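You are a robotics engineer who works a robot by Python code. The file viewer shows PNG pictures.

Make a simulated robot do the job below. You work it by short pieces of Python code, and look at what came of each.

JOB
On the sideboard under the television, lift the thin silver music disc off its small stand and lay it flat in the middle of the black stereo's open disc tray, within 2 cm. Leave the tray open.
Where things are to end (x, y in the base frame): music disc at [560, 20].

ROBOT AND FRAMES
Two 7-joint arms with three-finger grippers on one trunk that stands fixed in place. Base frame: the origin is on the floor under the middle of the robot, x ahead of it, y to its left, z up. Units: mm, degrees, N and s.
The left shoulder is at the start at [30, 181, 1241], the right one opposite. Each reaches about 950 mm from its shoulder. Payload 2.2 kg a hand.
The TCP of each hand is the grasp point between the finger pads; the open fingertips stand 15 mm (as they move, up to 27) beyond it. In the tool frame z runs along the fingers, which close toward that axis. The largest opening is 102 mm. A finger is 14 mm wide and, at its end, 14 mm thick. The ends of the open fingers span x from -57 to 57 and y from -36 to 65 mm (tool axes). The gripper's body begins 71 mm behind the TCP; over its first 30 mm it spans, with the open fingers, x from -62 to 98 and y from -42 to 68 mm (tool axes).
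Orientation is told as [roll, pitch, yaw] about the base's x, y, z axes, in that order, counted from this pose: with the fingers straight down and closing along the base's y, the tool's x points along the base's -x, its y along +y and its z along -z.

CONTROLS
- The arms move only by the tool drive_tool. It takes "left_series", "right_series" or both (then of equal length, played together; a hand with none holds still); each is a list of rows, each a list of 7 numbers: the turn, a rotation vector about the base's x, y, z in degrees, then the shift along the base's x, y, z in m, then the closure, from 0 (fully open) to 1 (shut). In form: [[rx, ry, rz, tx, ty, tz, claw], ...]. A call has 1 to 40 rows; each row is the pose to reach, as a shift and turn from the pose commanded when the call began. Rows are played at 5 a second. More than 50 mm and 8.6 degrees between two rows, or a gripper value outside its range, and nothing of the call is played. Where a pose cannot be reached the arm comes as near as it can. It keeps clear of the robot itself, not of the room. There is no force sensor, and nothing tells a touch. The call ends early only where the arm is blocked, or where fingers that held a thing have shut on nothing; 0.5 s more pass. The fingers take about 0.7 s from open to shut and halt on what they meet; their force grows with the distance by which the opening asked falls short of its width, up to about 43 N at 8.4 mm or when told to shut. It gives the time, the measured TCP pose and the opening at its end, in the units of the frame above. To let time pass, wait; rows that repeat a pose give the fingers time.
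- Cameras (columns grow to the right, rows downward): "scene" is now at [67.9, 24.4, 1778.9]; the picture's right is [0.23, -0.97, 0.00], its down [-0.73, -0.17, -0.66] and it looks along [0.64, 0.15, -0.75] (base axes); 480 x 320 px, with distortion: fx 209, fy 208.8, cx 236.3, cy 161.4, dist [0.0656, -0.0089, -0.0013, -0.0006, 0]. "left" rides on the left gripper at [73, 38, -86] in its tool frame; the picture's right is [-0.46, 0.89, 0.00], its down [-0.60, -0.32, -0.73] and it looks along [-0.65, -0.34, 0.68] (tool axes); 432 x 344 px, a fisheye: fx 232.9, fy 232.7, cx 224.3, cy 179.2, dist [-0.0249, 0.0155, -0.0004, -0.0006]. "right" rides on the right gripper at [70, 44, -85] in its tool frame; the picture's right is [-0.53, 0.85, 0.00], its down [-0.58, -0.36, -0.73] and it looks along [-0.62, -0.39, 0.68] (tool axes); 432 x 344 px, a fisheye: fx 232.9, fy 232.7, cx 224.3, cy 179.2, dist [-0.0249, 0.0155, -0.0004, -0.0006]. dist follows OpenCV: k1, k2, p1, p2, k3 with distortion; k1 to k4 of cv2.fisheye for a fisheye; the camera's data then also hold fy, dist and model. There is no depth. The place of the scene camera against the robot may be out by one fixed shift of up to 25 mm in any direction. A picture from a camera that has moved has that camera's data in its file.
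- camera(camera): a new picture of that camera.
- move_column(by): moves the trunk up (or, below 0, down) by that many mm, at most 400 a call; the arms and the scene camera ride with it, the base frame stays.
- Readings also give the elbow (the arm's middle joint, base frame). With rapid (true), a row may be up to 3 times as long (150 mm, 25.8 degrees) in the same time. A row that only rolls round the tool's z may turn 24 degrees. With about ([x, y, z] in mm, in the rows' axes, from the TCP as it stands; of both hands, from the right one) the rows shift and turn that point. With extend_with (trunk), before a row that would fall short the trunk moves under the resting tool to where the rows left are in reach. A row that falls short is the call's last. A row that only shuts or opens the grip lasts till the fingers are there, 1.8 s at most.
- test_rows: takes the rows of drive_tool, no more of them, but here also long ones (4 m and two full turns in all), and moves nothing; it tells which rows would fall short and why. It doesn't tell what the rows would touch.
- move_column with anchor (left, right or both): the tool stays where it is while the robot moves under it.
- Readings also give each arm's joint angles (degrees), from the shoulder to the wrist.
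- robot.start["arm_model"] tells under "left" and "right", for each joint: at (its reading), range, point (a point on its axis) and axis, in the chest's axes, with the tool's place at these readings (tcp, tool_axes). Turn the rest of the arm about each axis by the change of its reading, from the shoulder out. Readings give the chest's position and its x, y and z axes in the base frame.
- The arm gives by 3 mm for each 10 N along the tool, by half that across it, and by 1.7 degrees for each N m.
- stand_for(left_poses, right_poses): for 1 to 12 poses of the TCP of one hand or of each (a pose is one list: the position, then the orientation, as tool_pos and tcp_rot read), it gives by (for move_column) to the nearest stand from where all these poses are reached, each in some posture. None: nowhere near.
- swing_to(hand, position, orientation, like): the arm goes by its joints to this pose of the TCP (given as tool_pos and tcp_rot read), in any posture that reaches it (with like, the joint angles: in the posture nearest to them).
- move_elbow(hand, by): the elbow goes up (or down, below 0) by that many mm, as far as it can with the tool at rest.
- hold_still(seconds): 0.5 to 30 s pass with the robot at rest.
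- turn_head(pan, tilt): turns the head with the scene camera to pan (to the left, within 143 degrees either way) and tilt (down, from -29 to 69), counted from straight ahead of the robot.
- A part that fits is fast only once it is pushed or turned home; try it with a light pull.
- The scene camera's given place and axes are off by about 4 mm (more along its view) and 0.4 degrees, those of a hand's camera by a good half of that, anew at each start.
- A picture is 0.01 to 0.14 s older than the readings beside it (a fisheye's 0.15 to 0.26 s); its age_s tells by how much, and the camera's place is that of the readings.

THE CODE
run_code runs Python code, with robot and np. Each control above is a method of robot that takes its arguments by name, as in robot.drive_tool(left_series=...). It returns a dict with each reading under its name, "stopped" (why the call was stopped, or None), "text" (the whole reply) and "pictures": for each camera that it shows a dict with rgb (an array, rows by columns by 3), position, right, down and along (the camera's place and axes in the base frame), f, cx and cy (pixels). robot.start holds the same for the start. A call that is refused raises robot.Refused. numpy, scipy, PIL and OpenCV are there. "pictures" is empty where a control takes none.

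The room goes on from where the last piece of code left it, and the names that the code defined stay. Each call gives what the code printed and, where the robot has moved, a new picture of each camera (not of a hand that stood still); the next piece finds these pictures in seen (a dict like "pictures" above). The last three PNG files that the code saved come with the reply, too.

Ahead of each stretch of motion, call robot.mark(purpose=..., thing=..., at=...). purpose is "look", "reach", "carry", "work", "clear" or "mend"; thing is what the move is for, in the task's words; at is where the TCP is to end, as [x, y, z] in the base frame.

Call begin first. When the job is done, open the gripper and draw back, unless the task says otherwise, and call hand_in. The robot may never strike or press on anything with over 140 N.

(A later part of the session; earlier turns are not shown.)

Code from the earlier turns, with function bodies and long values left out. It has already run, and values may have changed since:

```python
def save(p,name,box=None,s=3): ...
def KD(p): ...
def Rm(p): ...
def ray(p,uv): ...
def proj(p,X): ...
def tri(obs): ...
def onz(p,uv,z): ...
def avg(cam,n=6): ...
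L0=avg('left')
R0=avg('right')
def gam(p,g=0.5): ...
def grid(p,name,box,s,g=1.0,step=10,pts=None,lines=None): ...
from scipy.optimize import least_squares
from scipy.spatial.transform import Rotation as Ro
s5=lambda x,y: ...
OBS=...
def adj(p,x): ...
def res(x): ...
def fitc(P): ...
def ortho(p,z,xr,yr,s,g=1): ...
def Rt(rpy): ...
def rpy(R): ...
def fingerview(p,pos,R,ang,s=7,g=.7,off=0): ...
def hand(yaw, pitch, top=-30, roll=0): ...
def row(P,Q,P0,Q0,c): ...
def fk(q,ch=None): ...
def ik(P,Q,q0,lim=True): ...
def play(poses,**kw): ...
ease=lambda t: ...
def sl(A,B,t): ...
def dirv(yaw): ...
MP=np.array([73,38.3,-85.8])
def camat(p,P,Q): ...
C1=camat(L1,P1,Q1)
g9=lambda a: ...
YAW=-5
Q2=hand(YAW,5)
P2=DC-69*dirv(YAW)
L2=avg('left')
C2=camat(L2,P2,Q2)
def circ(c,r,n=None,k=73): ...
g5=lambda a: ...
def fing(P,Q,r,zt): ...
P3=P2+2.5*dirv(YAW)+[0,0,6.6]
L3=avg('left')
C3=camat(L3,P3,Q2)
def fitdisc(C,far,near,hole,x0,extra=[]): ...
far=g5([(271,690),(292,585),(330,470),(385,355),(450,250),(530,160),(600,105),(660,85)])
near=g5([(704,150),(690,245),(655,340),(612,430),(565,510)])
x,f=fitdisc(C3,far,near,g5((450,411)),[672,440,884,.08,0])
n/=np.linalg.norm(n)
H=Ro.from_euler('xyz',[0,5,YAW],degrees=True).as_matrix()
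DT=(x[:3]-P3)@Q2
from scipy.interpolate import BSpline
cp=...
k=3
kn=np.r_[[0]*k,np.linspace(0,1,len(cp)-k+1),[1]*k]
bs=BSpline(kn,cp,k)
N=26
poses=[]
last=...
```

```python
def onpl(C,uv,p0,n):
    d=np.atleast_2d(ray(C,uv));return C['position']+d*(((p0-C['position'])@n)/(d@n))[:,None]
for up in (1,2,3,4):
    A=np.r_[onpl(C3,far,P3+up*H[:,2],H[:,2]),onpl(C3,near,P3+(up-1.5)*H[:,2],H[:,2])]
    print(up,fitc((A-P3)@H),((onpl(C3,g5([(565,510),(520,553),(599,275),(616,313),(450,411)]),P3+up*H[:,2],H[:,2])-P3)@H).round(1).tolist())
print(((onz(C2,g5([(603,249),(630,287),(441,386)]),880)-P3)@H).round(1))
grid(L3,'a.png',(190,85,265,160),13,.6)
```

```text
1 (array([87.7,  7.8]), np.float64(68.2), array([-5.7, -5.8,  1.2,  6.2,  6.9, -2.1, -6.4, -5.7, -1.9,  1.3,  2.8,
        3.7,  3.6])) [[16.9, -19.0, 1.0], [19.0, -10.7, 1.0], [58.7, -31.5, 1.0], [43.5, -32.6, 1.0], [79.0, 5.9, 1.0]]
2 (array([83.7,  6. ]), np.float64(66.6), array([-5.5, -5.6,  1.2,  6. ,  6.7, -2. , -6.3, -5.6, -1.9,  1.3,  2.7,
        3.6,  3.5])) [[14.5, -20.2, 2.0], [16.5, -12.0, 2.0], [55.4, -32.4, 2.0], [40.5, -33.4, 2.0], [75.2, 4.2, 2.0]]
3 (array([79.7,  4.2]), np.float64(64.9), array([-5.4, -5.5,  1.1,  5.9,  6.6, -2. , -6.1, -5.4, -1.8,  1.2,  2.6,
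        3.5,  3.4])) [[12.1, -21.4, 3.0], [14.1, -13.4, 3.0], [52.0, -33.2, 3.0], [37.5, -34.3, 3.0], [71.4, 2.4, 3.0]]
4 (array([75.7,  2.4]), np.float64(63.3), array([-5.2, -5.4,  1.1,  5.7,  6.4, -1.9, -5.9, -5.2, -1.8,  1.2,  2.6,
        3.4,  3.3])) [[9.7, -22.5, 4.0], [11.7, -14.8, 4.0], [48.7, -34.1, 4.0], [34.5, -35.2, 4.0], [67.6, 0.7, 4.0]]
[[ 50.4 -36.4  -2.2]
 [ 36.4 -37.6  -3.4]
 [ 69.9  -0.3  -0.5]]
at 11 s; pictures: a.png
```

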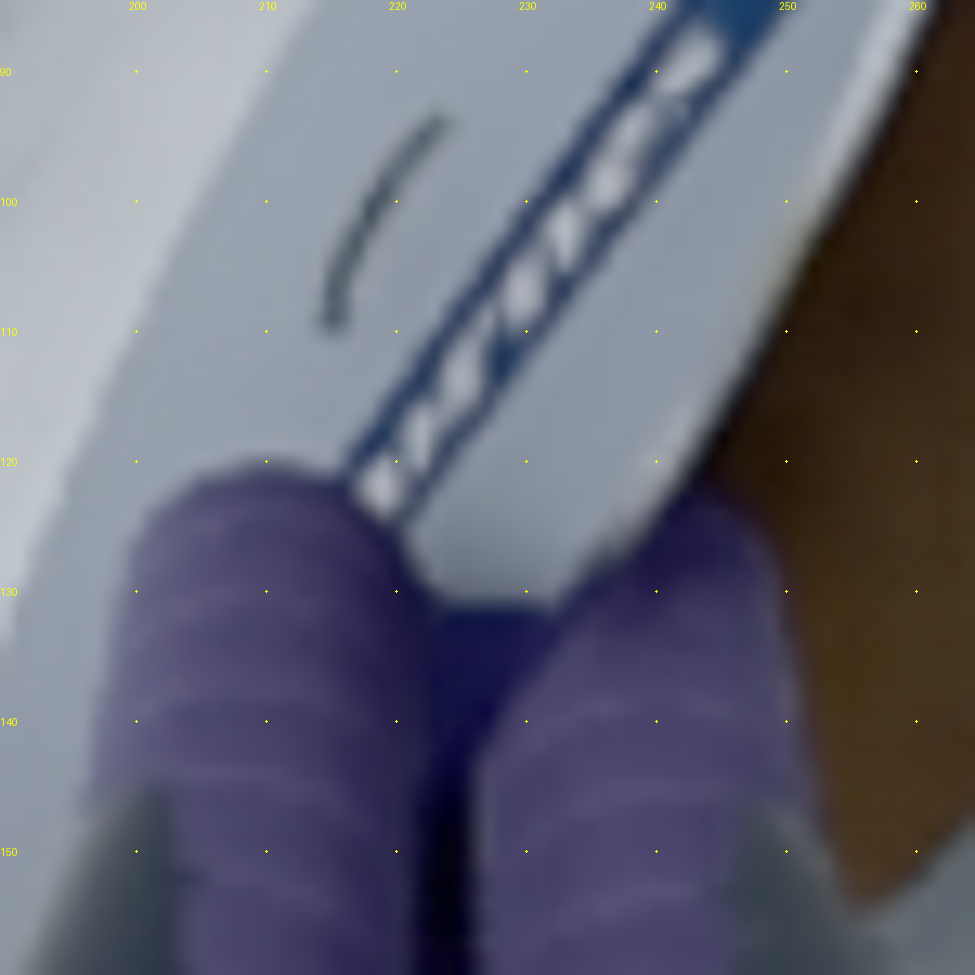

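```python
P4=P3+[-15,0,45]
robot.mark(purpose='carry',thing='music disc',at=P4.round(0).tolist())
N=6;poses=[]
for i in range(1,N+1):
    t=ease(i/N); poses.append(((1-t)**2*P3+2*t*(1-t)*(P3+[0,0,30])+t*t*P4,Q2,1.0))
r4=play(poses); L4=avg('left'); C4=camat(L4,P4,Q2)
grid(L4,'a.png',(130,20,330,260),5,.6,pts=np.r_[far,near])
```

```text
time: 13.0
left_tool_pos: [585.7, 445.2, 936.1]
left_tcp_rot: [-80.1, 59.5, 93.4]
left_finger_gap: 1.9
left_joint angles: [48.0, 47.7, 26.4, 85.0, 125.2, 71.0, -33.2]
left_elbow: [250.3, 459.6, 1292.3]
right_tool_pos: [491.1, -55.4, 1162.8]
right_tcp_rot: [-0.1, 0.1, -0.1]
right_finger_gap: 99.8
right_joint angles: [-20.3, 15.9, 24.4, 90.4, -22.2, 58.5, 33.5]
right_elbow: [221.8, -217.6, 1546.0]
left joints allow a turn about the tool's z of: [140.0, -200.0]
trunk travel left (down, up): [-325.0, 215.0]
chest position: [3.1, 1.3, 1238.9]
chest axes: [[1.0, 0.0, -0.003], [0.0, 1.0, -0.0014], [0.003, 0.0014, 1.0]]
head pan, tilt: [13.4, 48.6]
stopped None | err [-2.1 -1.   4.5] [ 0.13 -0.01 -0.16]
at 13 s; pictures: scene, left, a.png
```

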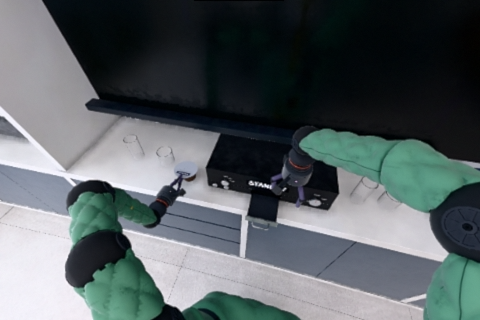

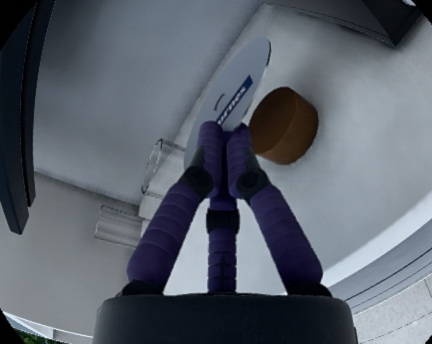

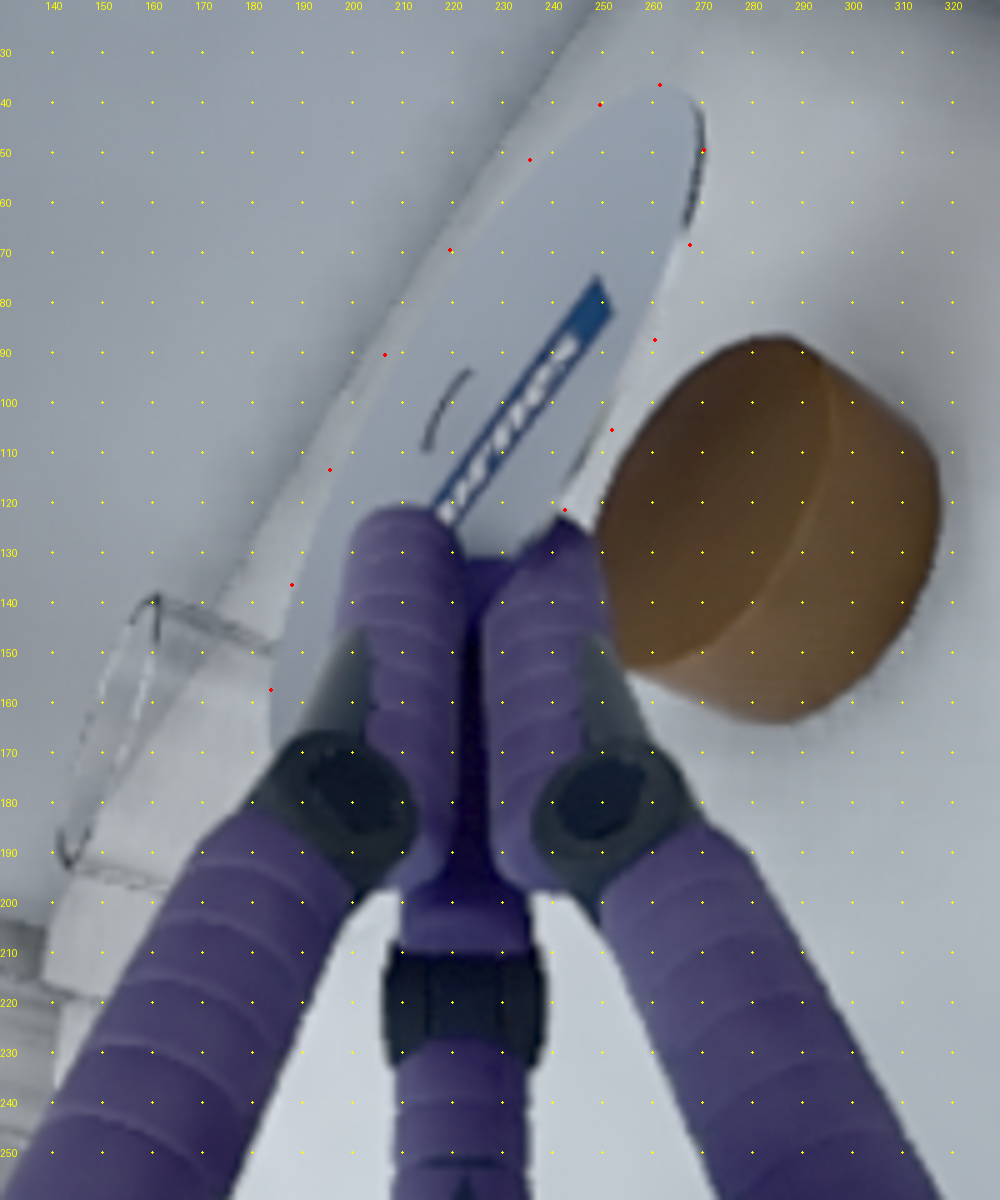

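```python
DT=(H@[72,1.5,3.3])@Q2
d0=P4+Q2@DT
cp=np.array([[*d0,-5,5],[600,443,940,-13,6.5],[505,370,948,-42,10],[505,200,948,-72,13],[535,125,942,-82,14],[552,70,928,-85,15]])
k=3;kn=np.r_[[0]*k,np.linspace(0,1,len(cp)-k+1),[1]*k];bs=BSpline(kn,cp,k)
N=22;poses=[];last=P4;mn=1e9
for i in range(1,N+1):
    v=bs(ease(i/N));Q=hand(v[3],v[4]);P=v[:3]-Q@DT;poses.append((P,Q,1.0))
    mn=min(mn,np.linalg.norm(v[:2]-[634,317])-60,np.linalg.norm(v[:2]-[612,np.clip(v[1],198,238)])-60)
print(mn);assert mn>25
P5,Q5=poses[-1][:2]
robot.mark(purpose='carry',thing='music disc',at=P5.round(0).tolist())
r5=play(poses); L5=avg('left'); R5=avg('right'); S5=avg('scene'); C5=camat(L5,P5,Q5);print(C5['position'],L5['position'],R5['position'])
grid(L5,'a.png',(100,0,432,260),4,.5)
grid(R5,'b.png',(200,0,432,140),5,.5)
grid(S5,'c.png',(160,150,310,250),8,.6)
```

```text
35.26970572598779
time: 17.7
left_tool_pos: [542.9, 139.6, 945.9]
left_tcp_rot: [-62.1, 56.9, 28.8]
left_finger_gap: 1.9
left_joint angles: [26.7, 54.9, 19.1, 76.1, 55.0, 69.6, -2.4]
left_elbow: [339.0, 366.1, 1302.1]
right_tool_pos: [491.1, -55.6, 1162.9]
right_tcp_rot: [-0.1, 0.1, -0.1]
right_finger_gap: 99.8
right_joint angles: [-20.4, 15.8, 24.4, 90.4, -22.2, 58.5, 33.6]
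right_elbow: [217.9, -218.9, 1543.5]
left joints allow a turn about the tool's z of: [170.0, -170.0]
trunk travel left (down, up): [-325.0, 215.0]
chest position: [4.4, 1.5, 1239.4]
chest axes: [[1.0, 0.0, -0.0034], [0.0, 1.0, -0.0008], [0.0034, 0.0008, 1.0]]
head pan, tilt: [13.4, 48.6]
stopped None | err [-1.5 -0.4  2.5] [-0.2   0.03 -0.11]
[ 468.7371663   205.12845102 1008.22230069] [ 468.6  205.  1010.5] [ 423.   -11.4 1250.6]
at 18 s; pictures: scene, left, a.png, b.png, c.png
```

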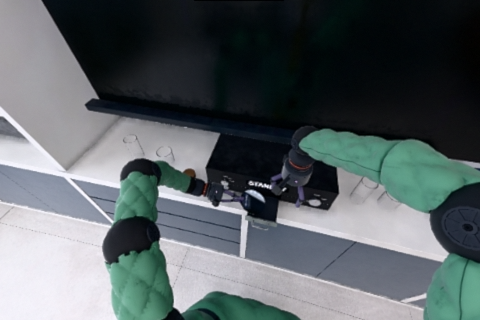

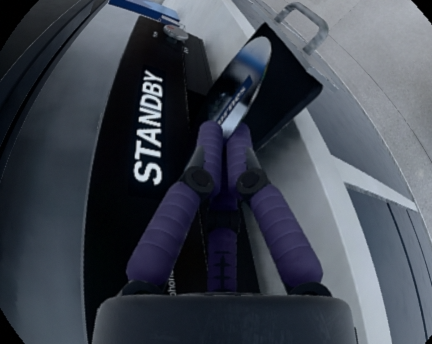

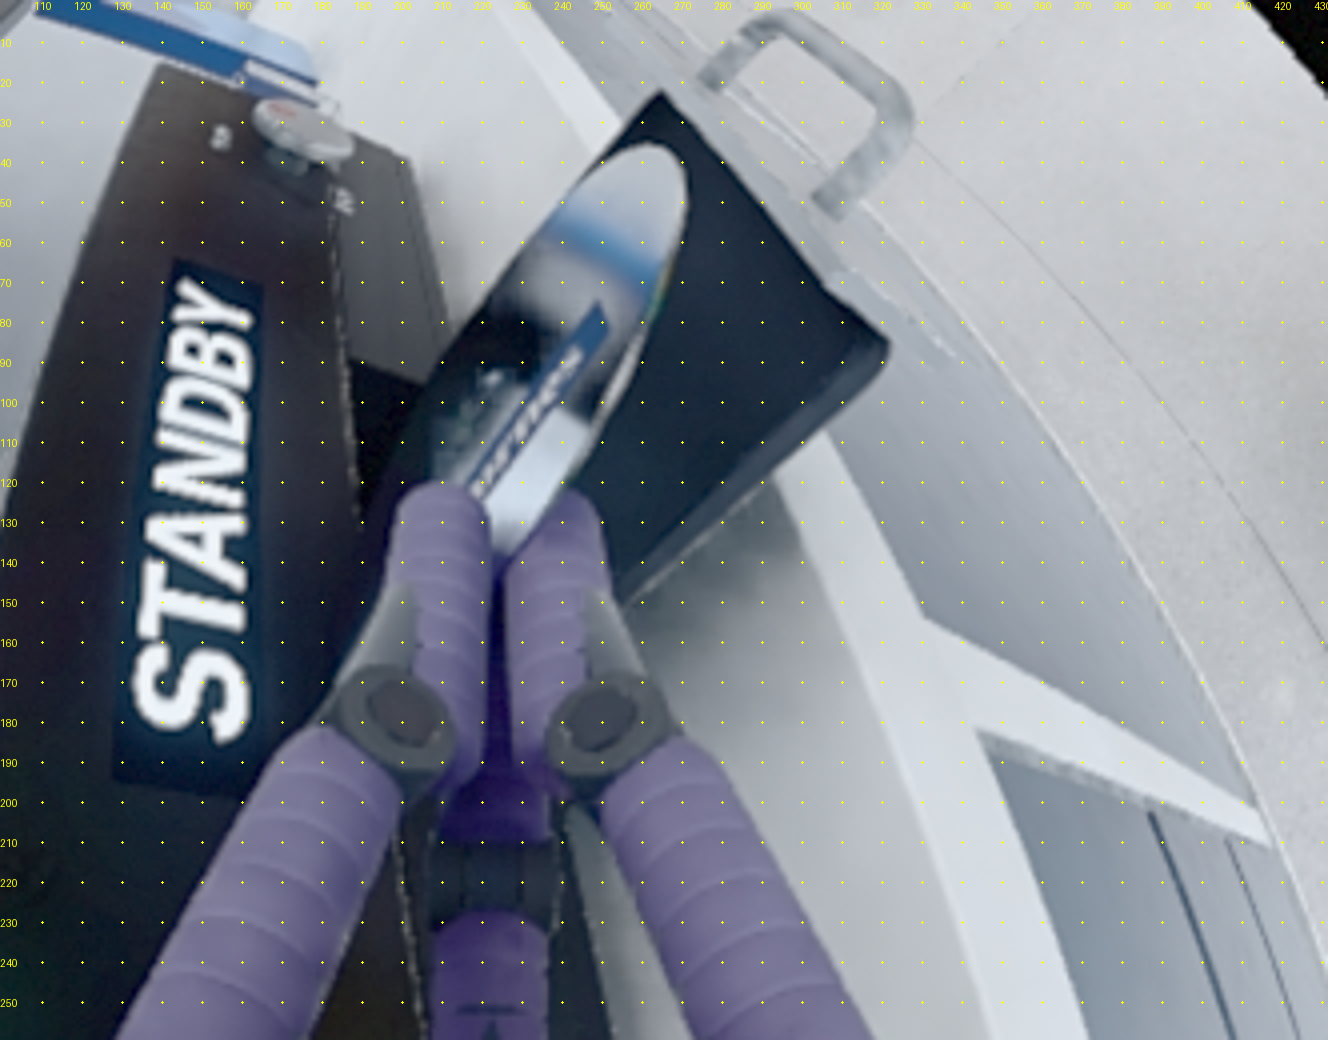

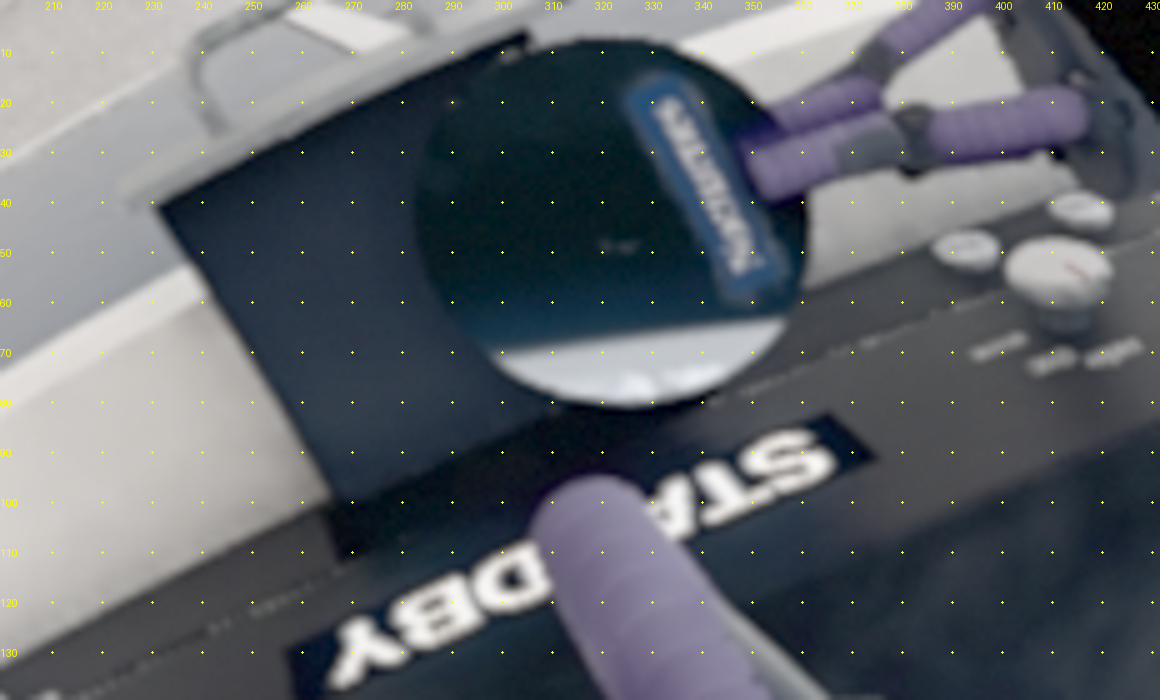

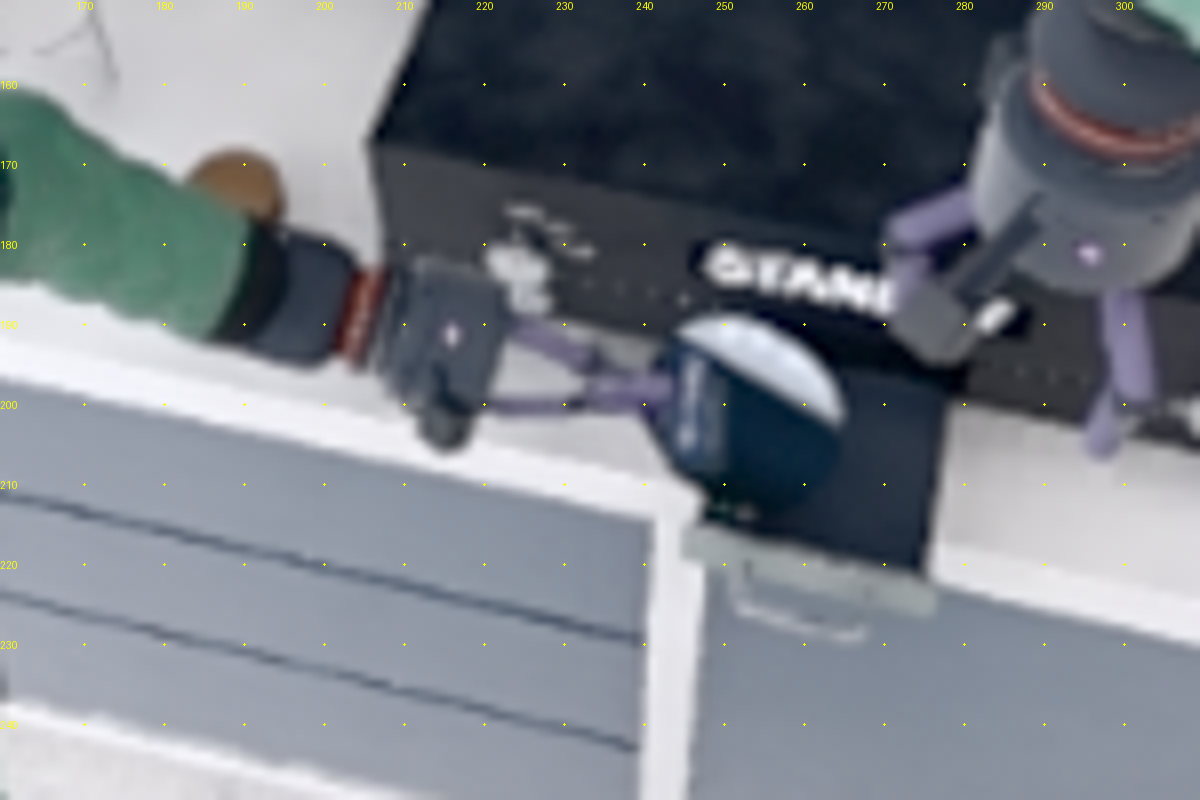

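```python
L5=avg('left',12);C5=camat(L5,P5,Q5)
b=dict(L5);b['f32']=np.clip(L5['f32']*5,0,255)
grid(b,'a.png',(180,10,345,165),7,.6)
b=dict(L5);b['f32']=np.clip((L5['f32']-60)*1.8,0,255)
grid(b,'b.png',(240,0,350,120),9,1)
rim=np.array([(415,205),(430,130),(480,75),(600,38),(700,55),(765,100),(810,225),(786,318),(720,386),(640,408),(550,392),(495,355),(440,293)])/5+[199.5,-.5]
g4=lambda a:np.array(a)/4+[99.5,-.5]
far5=g4([(650,142),(610,156),(580,187),(545,230)]);near5=g4([(688,200),(675,275),(642,355),(605,432),(565,495),(520,545)])
x,f=fitdisc(C5,far5,near5,None,[552,70,928,0,-.26],[(R5,rim,0.5)]);print(x.round(3),f.round(1))
H5=Ro.from_euler('xyz',[0,15,-85],degrees=True).as_matrix();n=np.array([x[3],x[4],1]);n/=np.linalg.norm(n)
print('in hand',(x[:3]-P5)@H5,np.degrees(n@H5))
for nm,a,c in [('disp TR',(173,256),(258,141.5)),('disp BR',(264,285),(256.5,129.5)),('disp TL',(111,779),(374.5,90.8)),('slot TR',(350,357),(267,111.3)),('tFR',(159,63),(160.8,200.3)),('bFR',(411,160),(171.7,148.2)),('tray FR',(661,90),(230.5,40.7)),('tray FL',(858,332),(304.5,5.3))]:
    print(nm,tri([(C5,g4(a)),(R5,c)]))
```

```text
[ 5.52695e+02  7.07750e+01  9.28843e+02  5.00000e-03 -2.73000e-01] [1.1 1.5 0.2 1.7 0.4 0.4 0.4 1.1 0.6 1.7 0.8 0.2 0.4 1.1 0.1 0.3 1.2 0.7
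 0.9 1.1 0.4 1.  1.2]
in hand [71.09415145  2.25967595  3.92973858] [ 0.26334975 -1.04299753 57.28568017]
disp TR (array([630.4, -82.7, 973. ]), [0.7, 0.7])
disp BR (array([631. , -82.5, 939.2]), [0.4, 0.4])
disp TL (array([631. , 115. , 973.1]), [0.9, 0.9])
slot TR (array([630. , -56.2, 905.8]), [1.1, 1.1])
tFR (array([ 633. , -278.6, 1002.8]), [0.5, 0.5])
bFR (array([ 633.1, -283.9,  853.7]), [0.8, 0.8])
tray FR (array([497.4, -48.1, 879.5]), [0.3, 0.3])
tray FL (array([496.7,  81.6, 884. ]), [0.1, 0.1])
at 18 s; pictures: a.png, b.png
```

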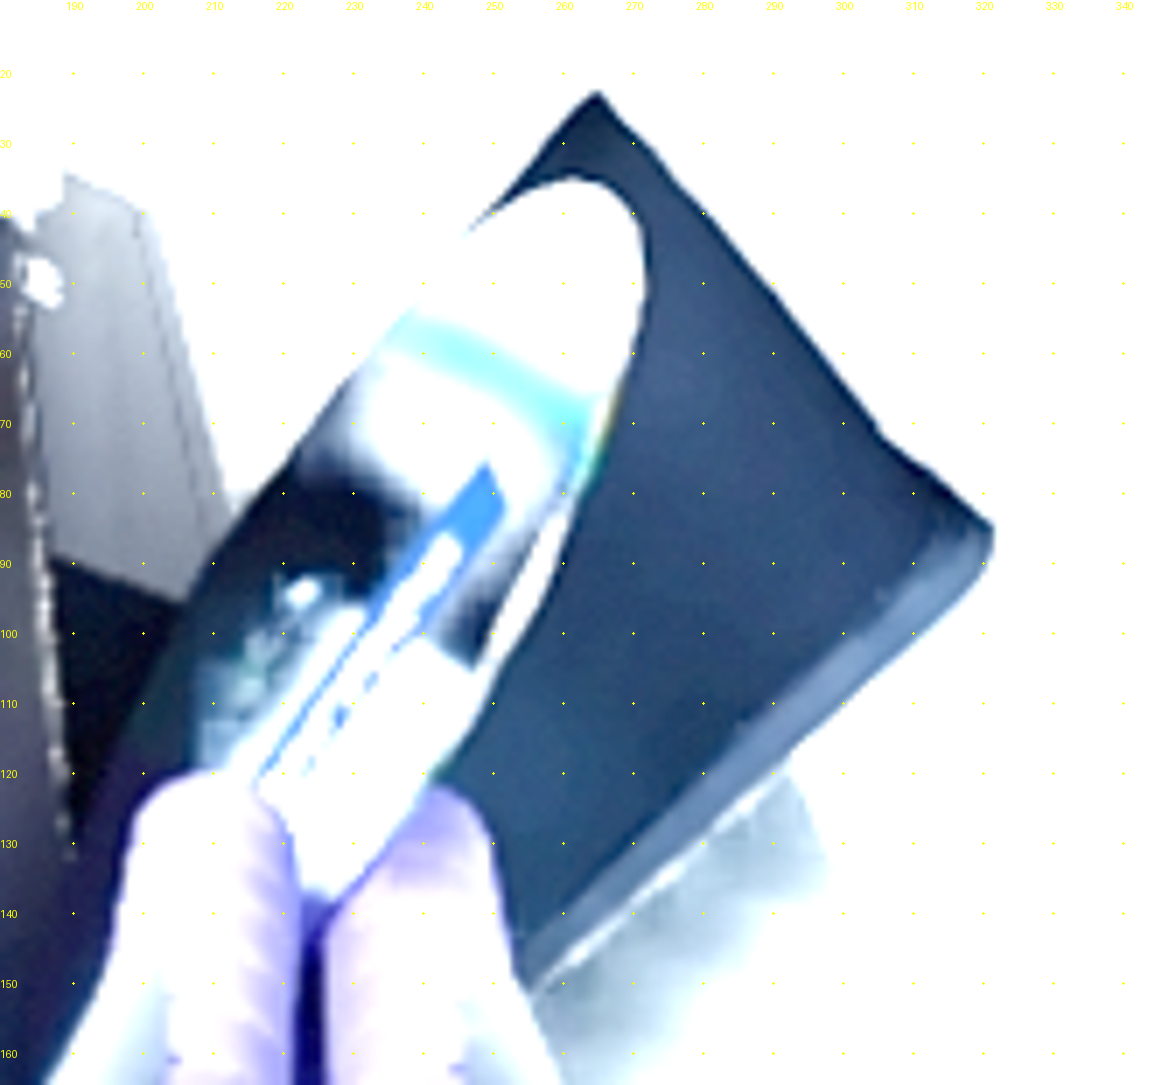

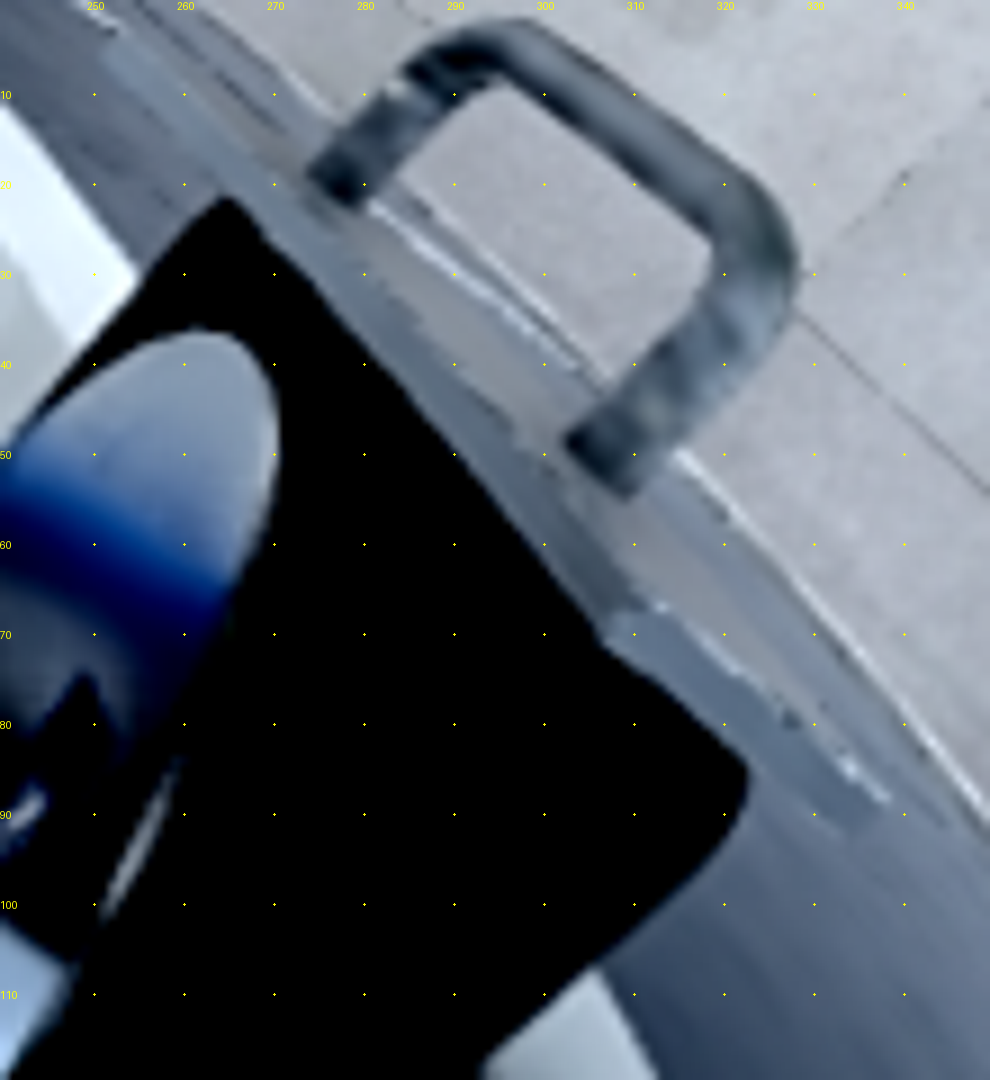

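```python
g7=lambda a:np.array(a)/7+[179.5,9.5]
r7=lambda a:np.array(a)/7+[209.5,-.5]
for z in (866,870,874,878,882):
    print(z,'left top L',onz(C5,g7([(924,552),(800,672),(660,810),(535,932)]),z)[:,:2].round(1).tolist(),'R',onz(R0,r7([(690,85),(765,270),(850,470)]),z)[:,:2].round(1).tolist())
    print('   left bottom L',onz(C5,g7([(960,600),(870,690),(790,762),(540,990)]),z)[:,:2].round(1).tolist())
    print('   right L',onz(C5,g4([(650,100),(600,152),(490,290),(450,342),(420,385)]),z)[:,:2].round(1).tolist(),'R',onz(R0,r7([(170,330),(270,490),(385,680)]),z)[:,:2].round(1).tolist())
    print('   back R',onz(R0,r7([(430,705),(590,630),(820,510)]),z)[:,:2].round(1).tolist())
print('plate top',tri([(C5,(306.5,71)),(S5,(245,215))]))
for z in (895,905,910): print(z,onz(C5,[(306.5,71),(313,66.7),(250.5,5)],z).round(1).tolist())
for z in (848,851,854): print(z,'edge',onz(C5,g4([(775,482),(900,770),(990,1030)]),z).round(1).tolist(),onz(R0,[(315,23),(238,57),(170,99)],z).round(1).tolist())
b=dict(R0);b['f32']=np.clip((R0['f32']+R5['f32'])/2*5,0,255)
grid(b,'a.png',(220,0,345,120),8,.8)
```

```text
866 left top L [[505.5, 66.7], [528.0, 67.1], [555.2, 67.9], [581.7, 68.5]] R [[513.0, 87.4], [563.0, 85.1], [622.6, 86.5]]
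   left bottom L [[505.1, 76.3], [520.9, 77.2], [535.0, 77.1], [584.0, 77.1]]
   right L [[505.9, -76.2], [531.4, -79.7], [597.4, -80.1], [624.5, -80.7], [646.7, -79.7]] R [[511.9, -50.0], [560.1, -50.8], [622.2, -51.1]]
   back R [[634.8, -44.0], [634.8, 3.8], [629.9, 74.7]]
870 left top L [[504.5, 70.6], [526.3, 71.0], [552.7, 71.8], [578.5, 72.3]] R [[512.0, 86.3], [561.6, 84.1], [620.5, 85.4]]
   left bottom L [[504.1, 79.9], [519.5, 80.8], [533.1, 80.7], [580.7, 80.7]]
   right L [[504.9, -68.3], [529.7, -71.7], [593.8, -72.1], [620.1, -72.7], [641.7, -71.7]] R [[510.9, -49.6], [558.7, -50.4], [620.1, -50.7]]
   back R [[632.6, -43.6], [632.6, 3.6], [627.8, 73.8]]
874 left top L [[503.5, 74.5], [524.7, 74.9], [550.3, 75.6], [575.3, 76.2]] R [[511.1, 85.3], [560.1, 83.1], [618.4, 84.4]]
   left bottom L [[503.1, 83.5], [518.0, 84.4], [531.2, 84.3], [577.5, 84.3]]
   right L [[503.8, -60.3], [527.9, -63.7], [590.2, -64.0], [615.7, -64.6], [636.7, -63.7]] R [[510.0, -49.2], [557.3, -50.0], [618.0, -50.3]]
   back R [[630.4, -43.3], [630.4, 3.4], [625.6, 72.9]]
878 left top L [[502.4, 78.4], [523.0, 78.8], [547.9, 79.5], [572.1, 80.0]] R [[510.2, 84.3], [558.7, 82.1], [616.4, 83.4]]
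   left bottom L [[502.0, 87.1], [516.5, 88.0], [529.4, 87.9], [574.2, 87.9]]
   right L [[502.8, -52.4], [526.2, -55.7], [586.5, -56.0], [611.3, -56.6], [631.7, -55.7]] R [[509.1, -48.8], [555.9, -49.6], [615.9, -49.8]]
   back R [[628.2, -42.9], [628.2, 3.3], [623.5, 72.0]]
882 left top L [[501.4, 82.3], [521.3, 82.7], [545.4, 83.4], [569.0, 83.9]] R [[509.2, 83.3], [557.2, 81.1], [614.3, 82.4]]
   left bottom L [[501.0, 90.8], [515.1, 91.6], [527.5, 91.5], [571.0, 91.5]]
   right L [[501.7, -44.5], [524.4, -47.7], [582.9, -48.0], [606.9, -48.6], [626.7, -47.7]] R [[508.2, -48.3], [554.4, -49.2], [613.9, -49.4]]
   back R [[626.0, -42.6], [626.0, 3.1], [621.3, 71.1]]
plate top (array([498. ,  88.6, 908. ]), [7.5, 7.5])
895 [[493.6, 79.2, 895.0], [487.7, 80.8, 895.0], [492.4, -77.3, 895.0]]
905 [[491.4, 90.4, 905.0], [486.0, 91.7, 905.0], [490.3, -52.3, 905.0]]
910 [[490.3, 95.9, 910.0], [485.2, 97.2, 910.0], [489.3, -39.8, 910.0]]
848 edge [[543.3, 63.2, 848.0], [543.7, 141.3, 848.0], [543.6, 195.4, 848.0]] [[540.9, 94.7, 848.0], [536.5, -55.7, 848.0], [537.5, -208.8, 848.0]]
851 edge [[541.9, 65.8, 851.0], [542.3, 142.5, 851.0], [542.2, 195.6, 851.0]] [[540.0, 93.9, 851.0], [535.7, -55.4, 851.0], [536.6, -207.3, 851.0]]
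854 edge [[540.5, 68.5, 854.0], [540.9, 143.7, 854.0], [540.8, 195.7, 854.0]] [[539.1, 93.1, 854.0], [534.8, -55.0, 854.0], [535.8, -205.8, 854.0]]
at 18 s; pictures: a.png
```

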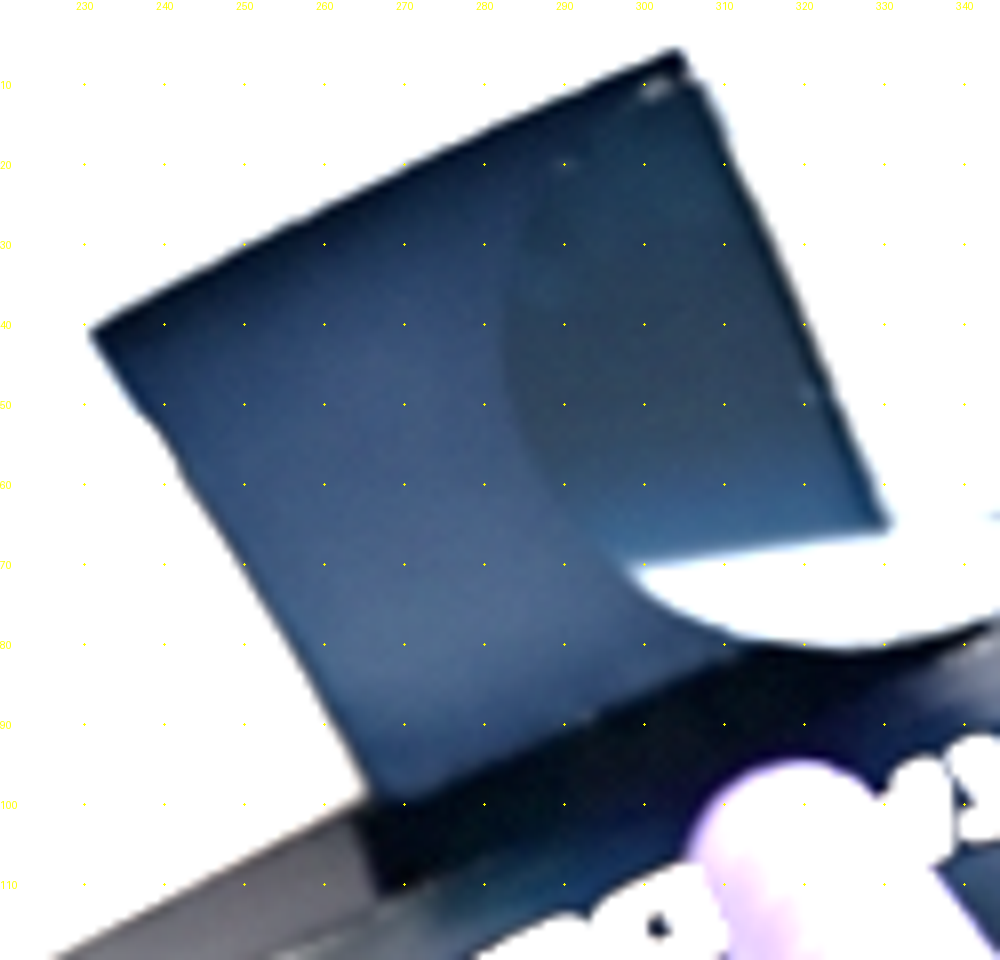

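```python
def Hm(yaw,p): return Ro.from_euler('xyz',[0,p,yaw],degrees=True).as_matrix()
YAW=-85; TH=11.3; ZT=880.5
T=np.array([561.5,18.5,ZT])
FE=T+59.7*dirv(YAW)+[0,0,.7]
P6=FE-Hm(YAW,TH)@[130.8,2.3,2.3]; Q6=hand(YAW,TH)
print(P6)
N=10;poses=[];ctrl=P6+[-1,6,26]
for i in range(1,N+1):
    t=ease(i/N); poses.append(((1-t)**2*P5+2*t*(1-t)*ctrl+t*t*P6,sl(Q5,Q6,t),1.0))
robot.mark(purpose='carry',thing='music disc',at=P6.round(0).tolist())
r6=play(poses); L6=avg('left'); R6=avg('right'); C6=camat(L6,P6,Q6);print(C6['position'],L6['position'],R6['position'])
tray=np.array([[495,82,ZT],[630,82,ZT],[630,-49,ZT],[495,-49,ZT],[495,82,ZT]])
tl=np.concatenate([np.linspace(a,b,12) for a,b in zip(tray,tray[1:])])
grid(L6,'a.png',(150,0,380,220),5,.45,lines=[proj(C6,tl)])
grid(R6,'b.png',(210,0,380,130),7,.5,lines=[proj(R6,circ(T,60))])
```

```text
[553.19369221  87.05199207 904.57434195]
time: 20.2
left_tool_pos: [552.4, 86.4, 907.2]
left_tcp_rot: [-67.9, 58.2, 23.9]
left_finger_gap: 1.9
left_joint angles: [23.5, 65.5, 15.3, 73.7, 60.4, 69.0, -6.1]
left_elbow: [360.2, 339.8, 1258.1]
right_tool_pos: [491.0, -55.7, 1162.9]
right_tcp_rot: [-0.1, 0.1, -0.1]
right_finger_gap: 99.8
right_joint angles: [-20.4, 15.8, 24.5, 90.5, -22.3, 58.4, 33.6]
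right_elbow: [218.5, -215.5, 1547.1]
left joints allow a turn about the tool's z of: [170.0, -180.0]
trunk travel left (down, up): [-325.0, 215.0]
chest position: [3.9, 0.9, 1240.6]
chest axes: [[1.0, 0.0, -0.0034], [0.0, 1.0, -0.0007], [0.0034, 0.0007, 1.0]]
head pan, tilt: [13.4, 48.6]
stopped None | err [-0.8 -0.7  2.6] [ 0.12  0.13 -0.12]
[477.20964765 156.19407236 964.60206643] [477.6 154.6 967.2] [ 422.9  -11.5 1250.6]
at 20 s; pictures: scene, left, a.png, b.png
```

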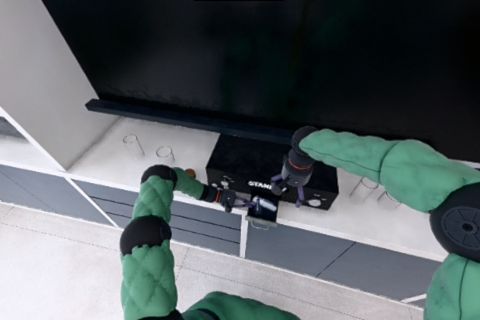

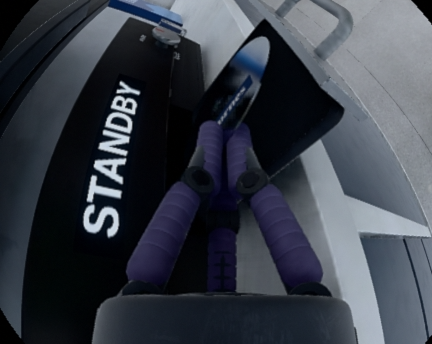

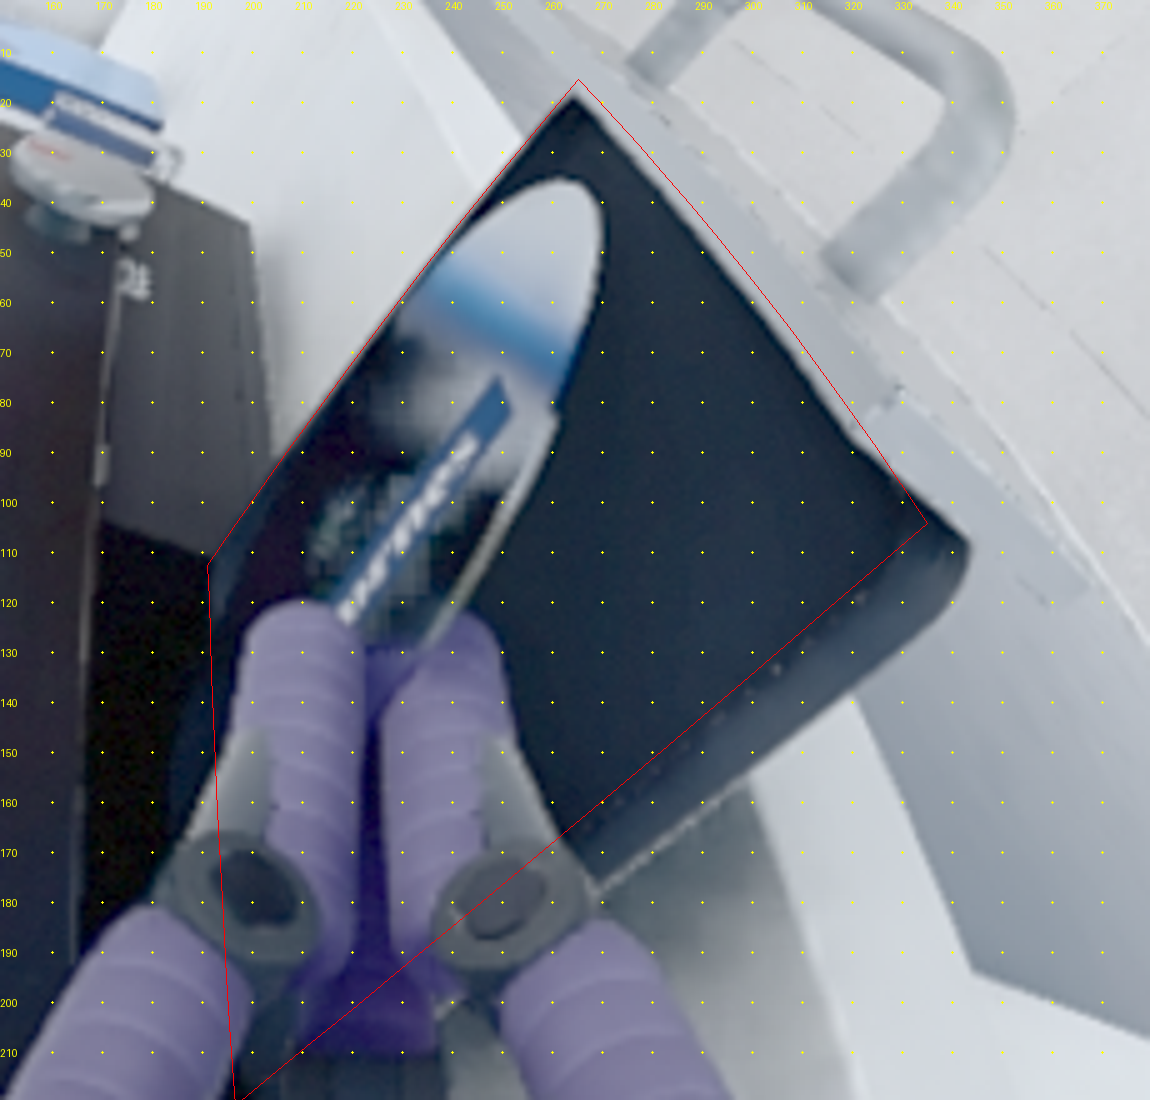

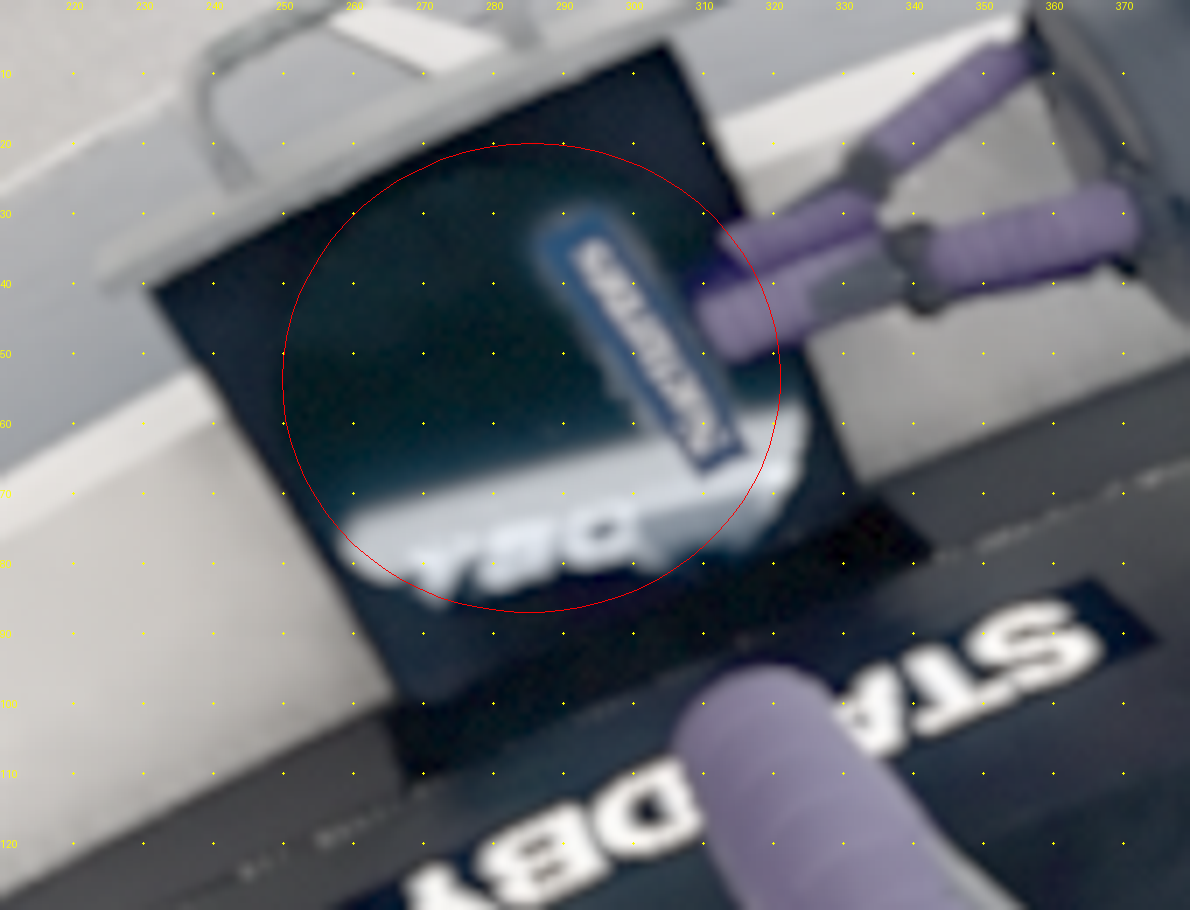

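```python
pv=np.array([20.5,0,-10]); PV=P6+Hm(YAW,TH)@pv
poses=[(P6,Q6,0.755)]
N=13
for i in range(1,N+1):
    a=ease(min(1,i/8)); ph=TH+(42-TH)*a
    w=5*a+15*ease(np.clip((i-5.5)/(N-5.5),0,1))
    poses.append((PV-w*dirv(YAW)+[0,0,.8*a]-Hm(YAW,ph)@pv,hand(YAW,ph),0.755))
P7,Q7=poses[-1][:2]
t=robot.test_rows(left_series=[row(P,Q,P6,Q6,c) for P,Q,c in poses])['text'];print(t,PV,P7)
if 'every row' in t:
    robot.mark(purpose='clear',thing='music disc',at=P7.round(0).tolist())
    r7=play(poses); L7=avg('left'); R7=avg('right'); C7=camat(L7,P7,Q7)
    grid(L7,'a.png',(120,0,380,240),5,.45,lines=[proj(C7,tl),proj(C7,circ(T,60))])
    grid(R7,'b.png',(210,0,380,130),7,.5,lines=[proj(R7,circ(T,60))])
```

```text
every row is in reach [554.77497097  68.97789313 890.75129941] [552.28727041  97.41244064 912.69992509]
time: 24.2
left_tool_pos: [551.6, 96.1, 916.4]
left_tcp_rot: [-29.0, 40.1, 54.2]
left_finger_gap: 23.2
left_joint angles: [15.1, 50.2, 16.3, 86.6, 46.0, 40.4, 9.8]
left_elbow: [349.0, 319.1, 1364.9]
right_tool_pos: [491.0, -55.6, 1162.8]
right_tcp_rot: [-0.1, 0.1, -0.1]
right_finger_gap: 99.8
right_joint angles: [-20.4, 15.9, 24.5, 90.4, -22.2, 58.4, 33.6]
right_elbow: [218.5, -215.5, 1547.1]
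left joints allow a turn about the tool's z of: [190.0, -160.0]
trunk travel left (down, up): [-325.0, 215.0]
chest position: [3.8, 0.6, 1240.7]
chest axes: [[1.0, 0.0001, -0.0033], [-0.0001, 1.0, -0.0005], [0.0033, 0.0005, 1.0]]
head pan, tilt: [13.4, 48.6]
stopped None | err [-0.7 -1.3  3.7] [-0.01  0.05 -0.04]
at 24 s; pictures: scene, left, a.png, b.png
```

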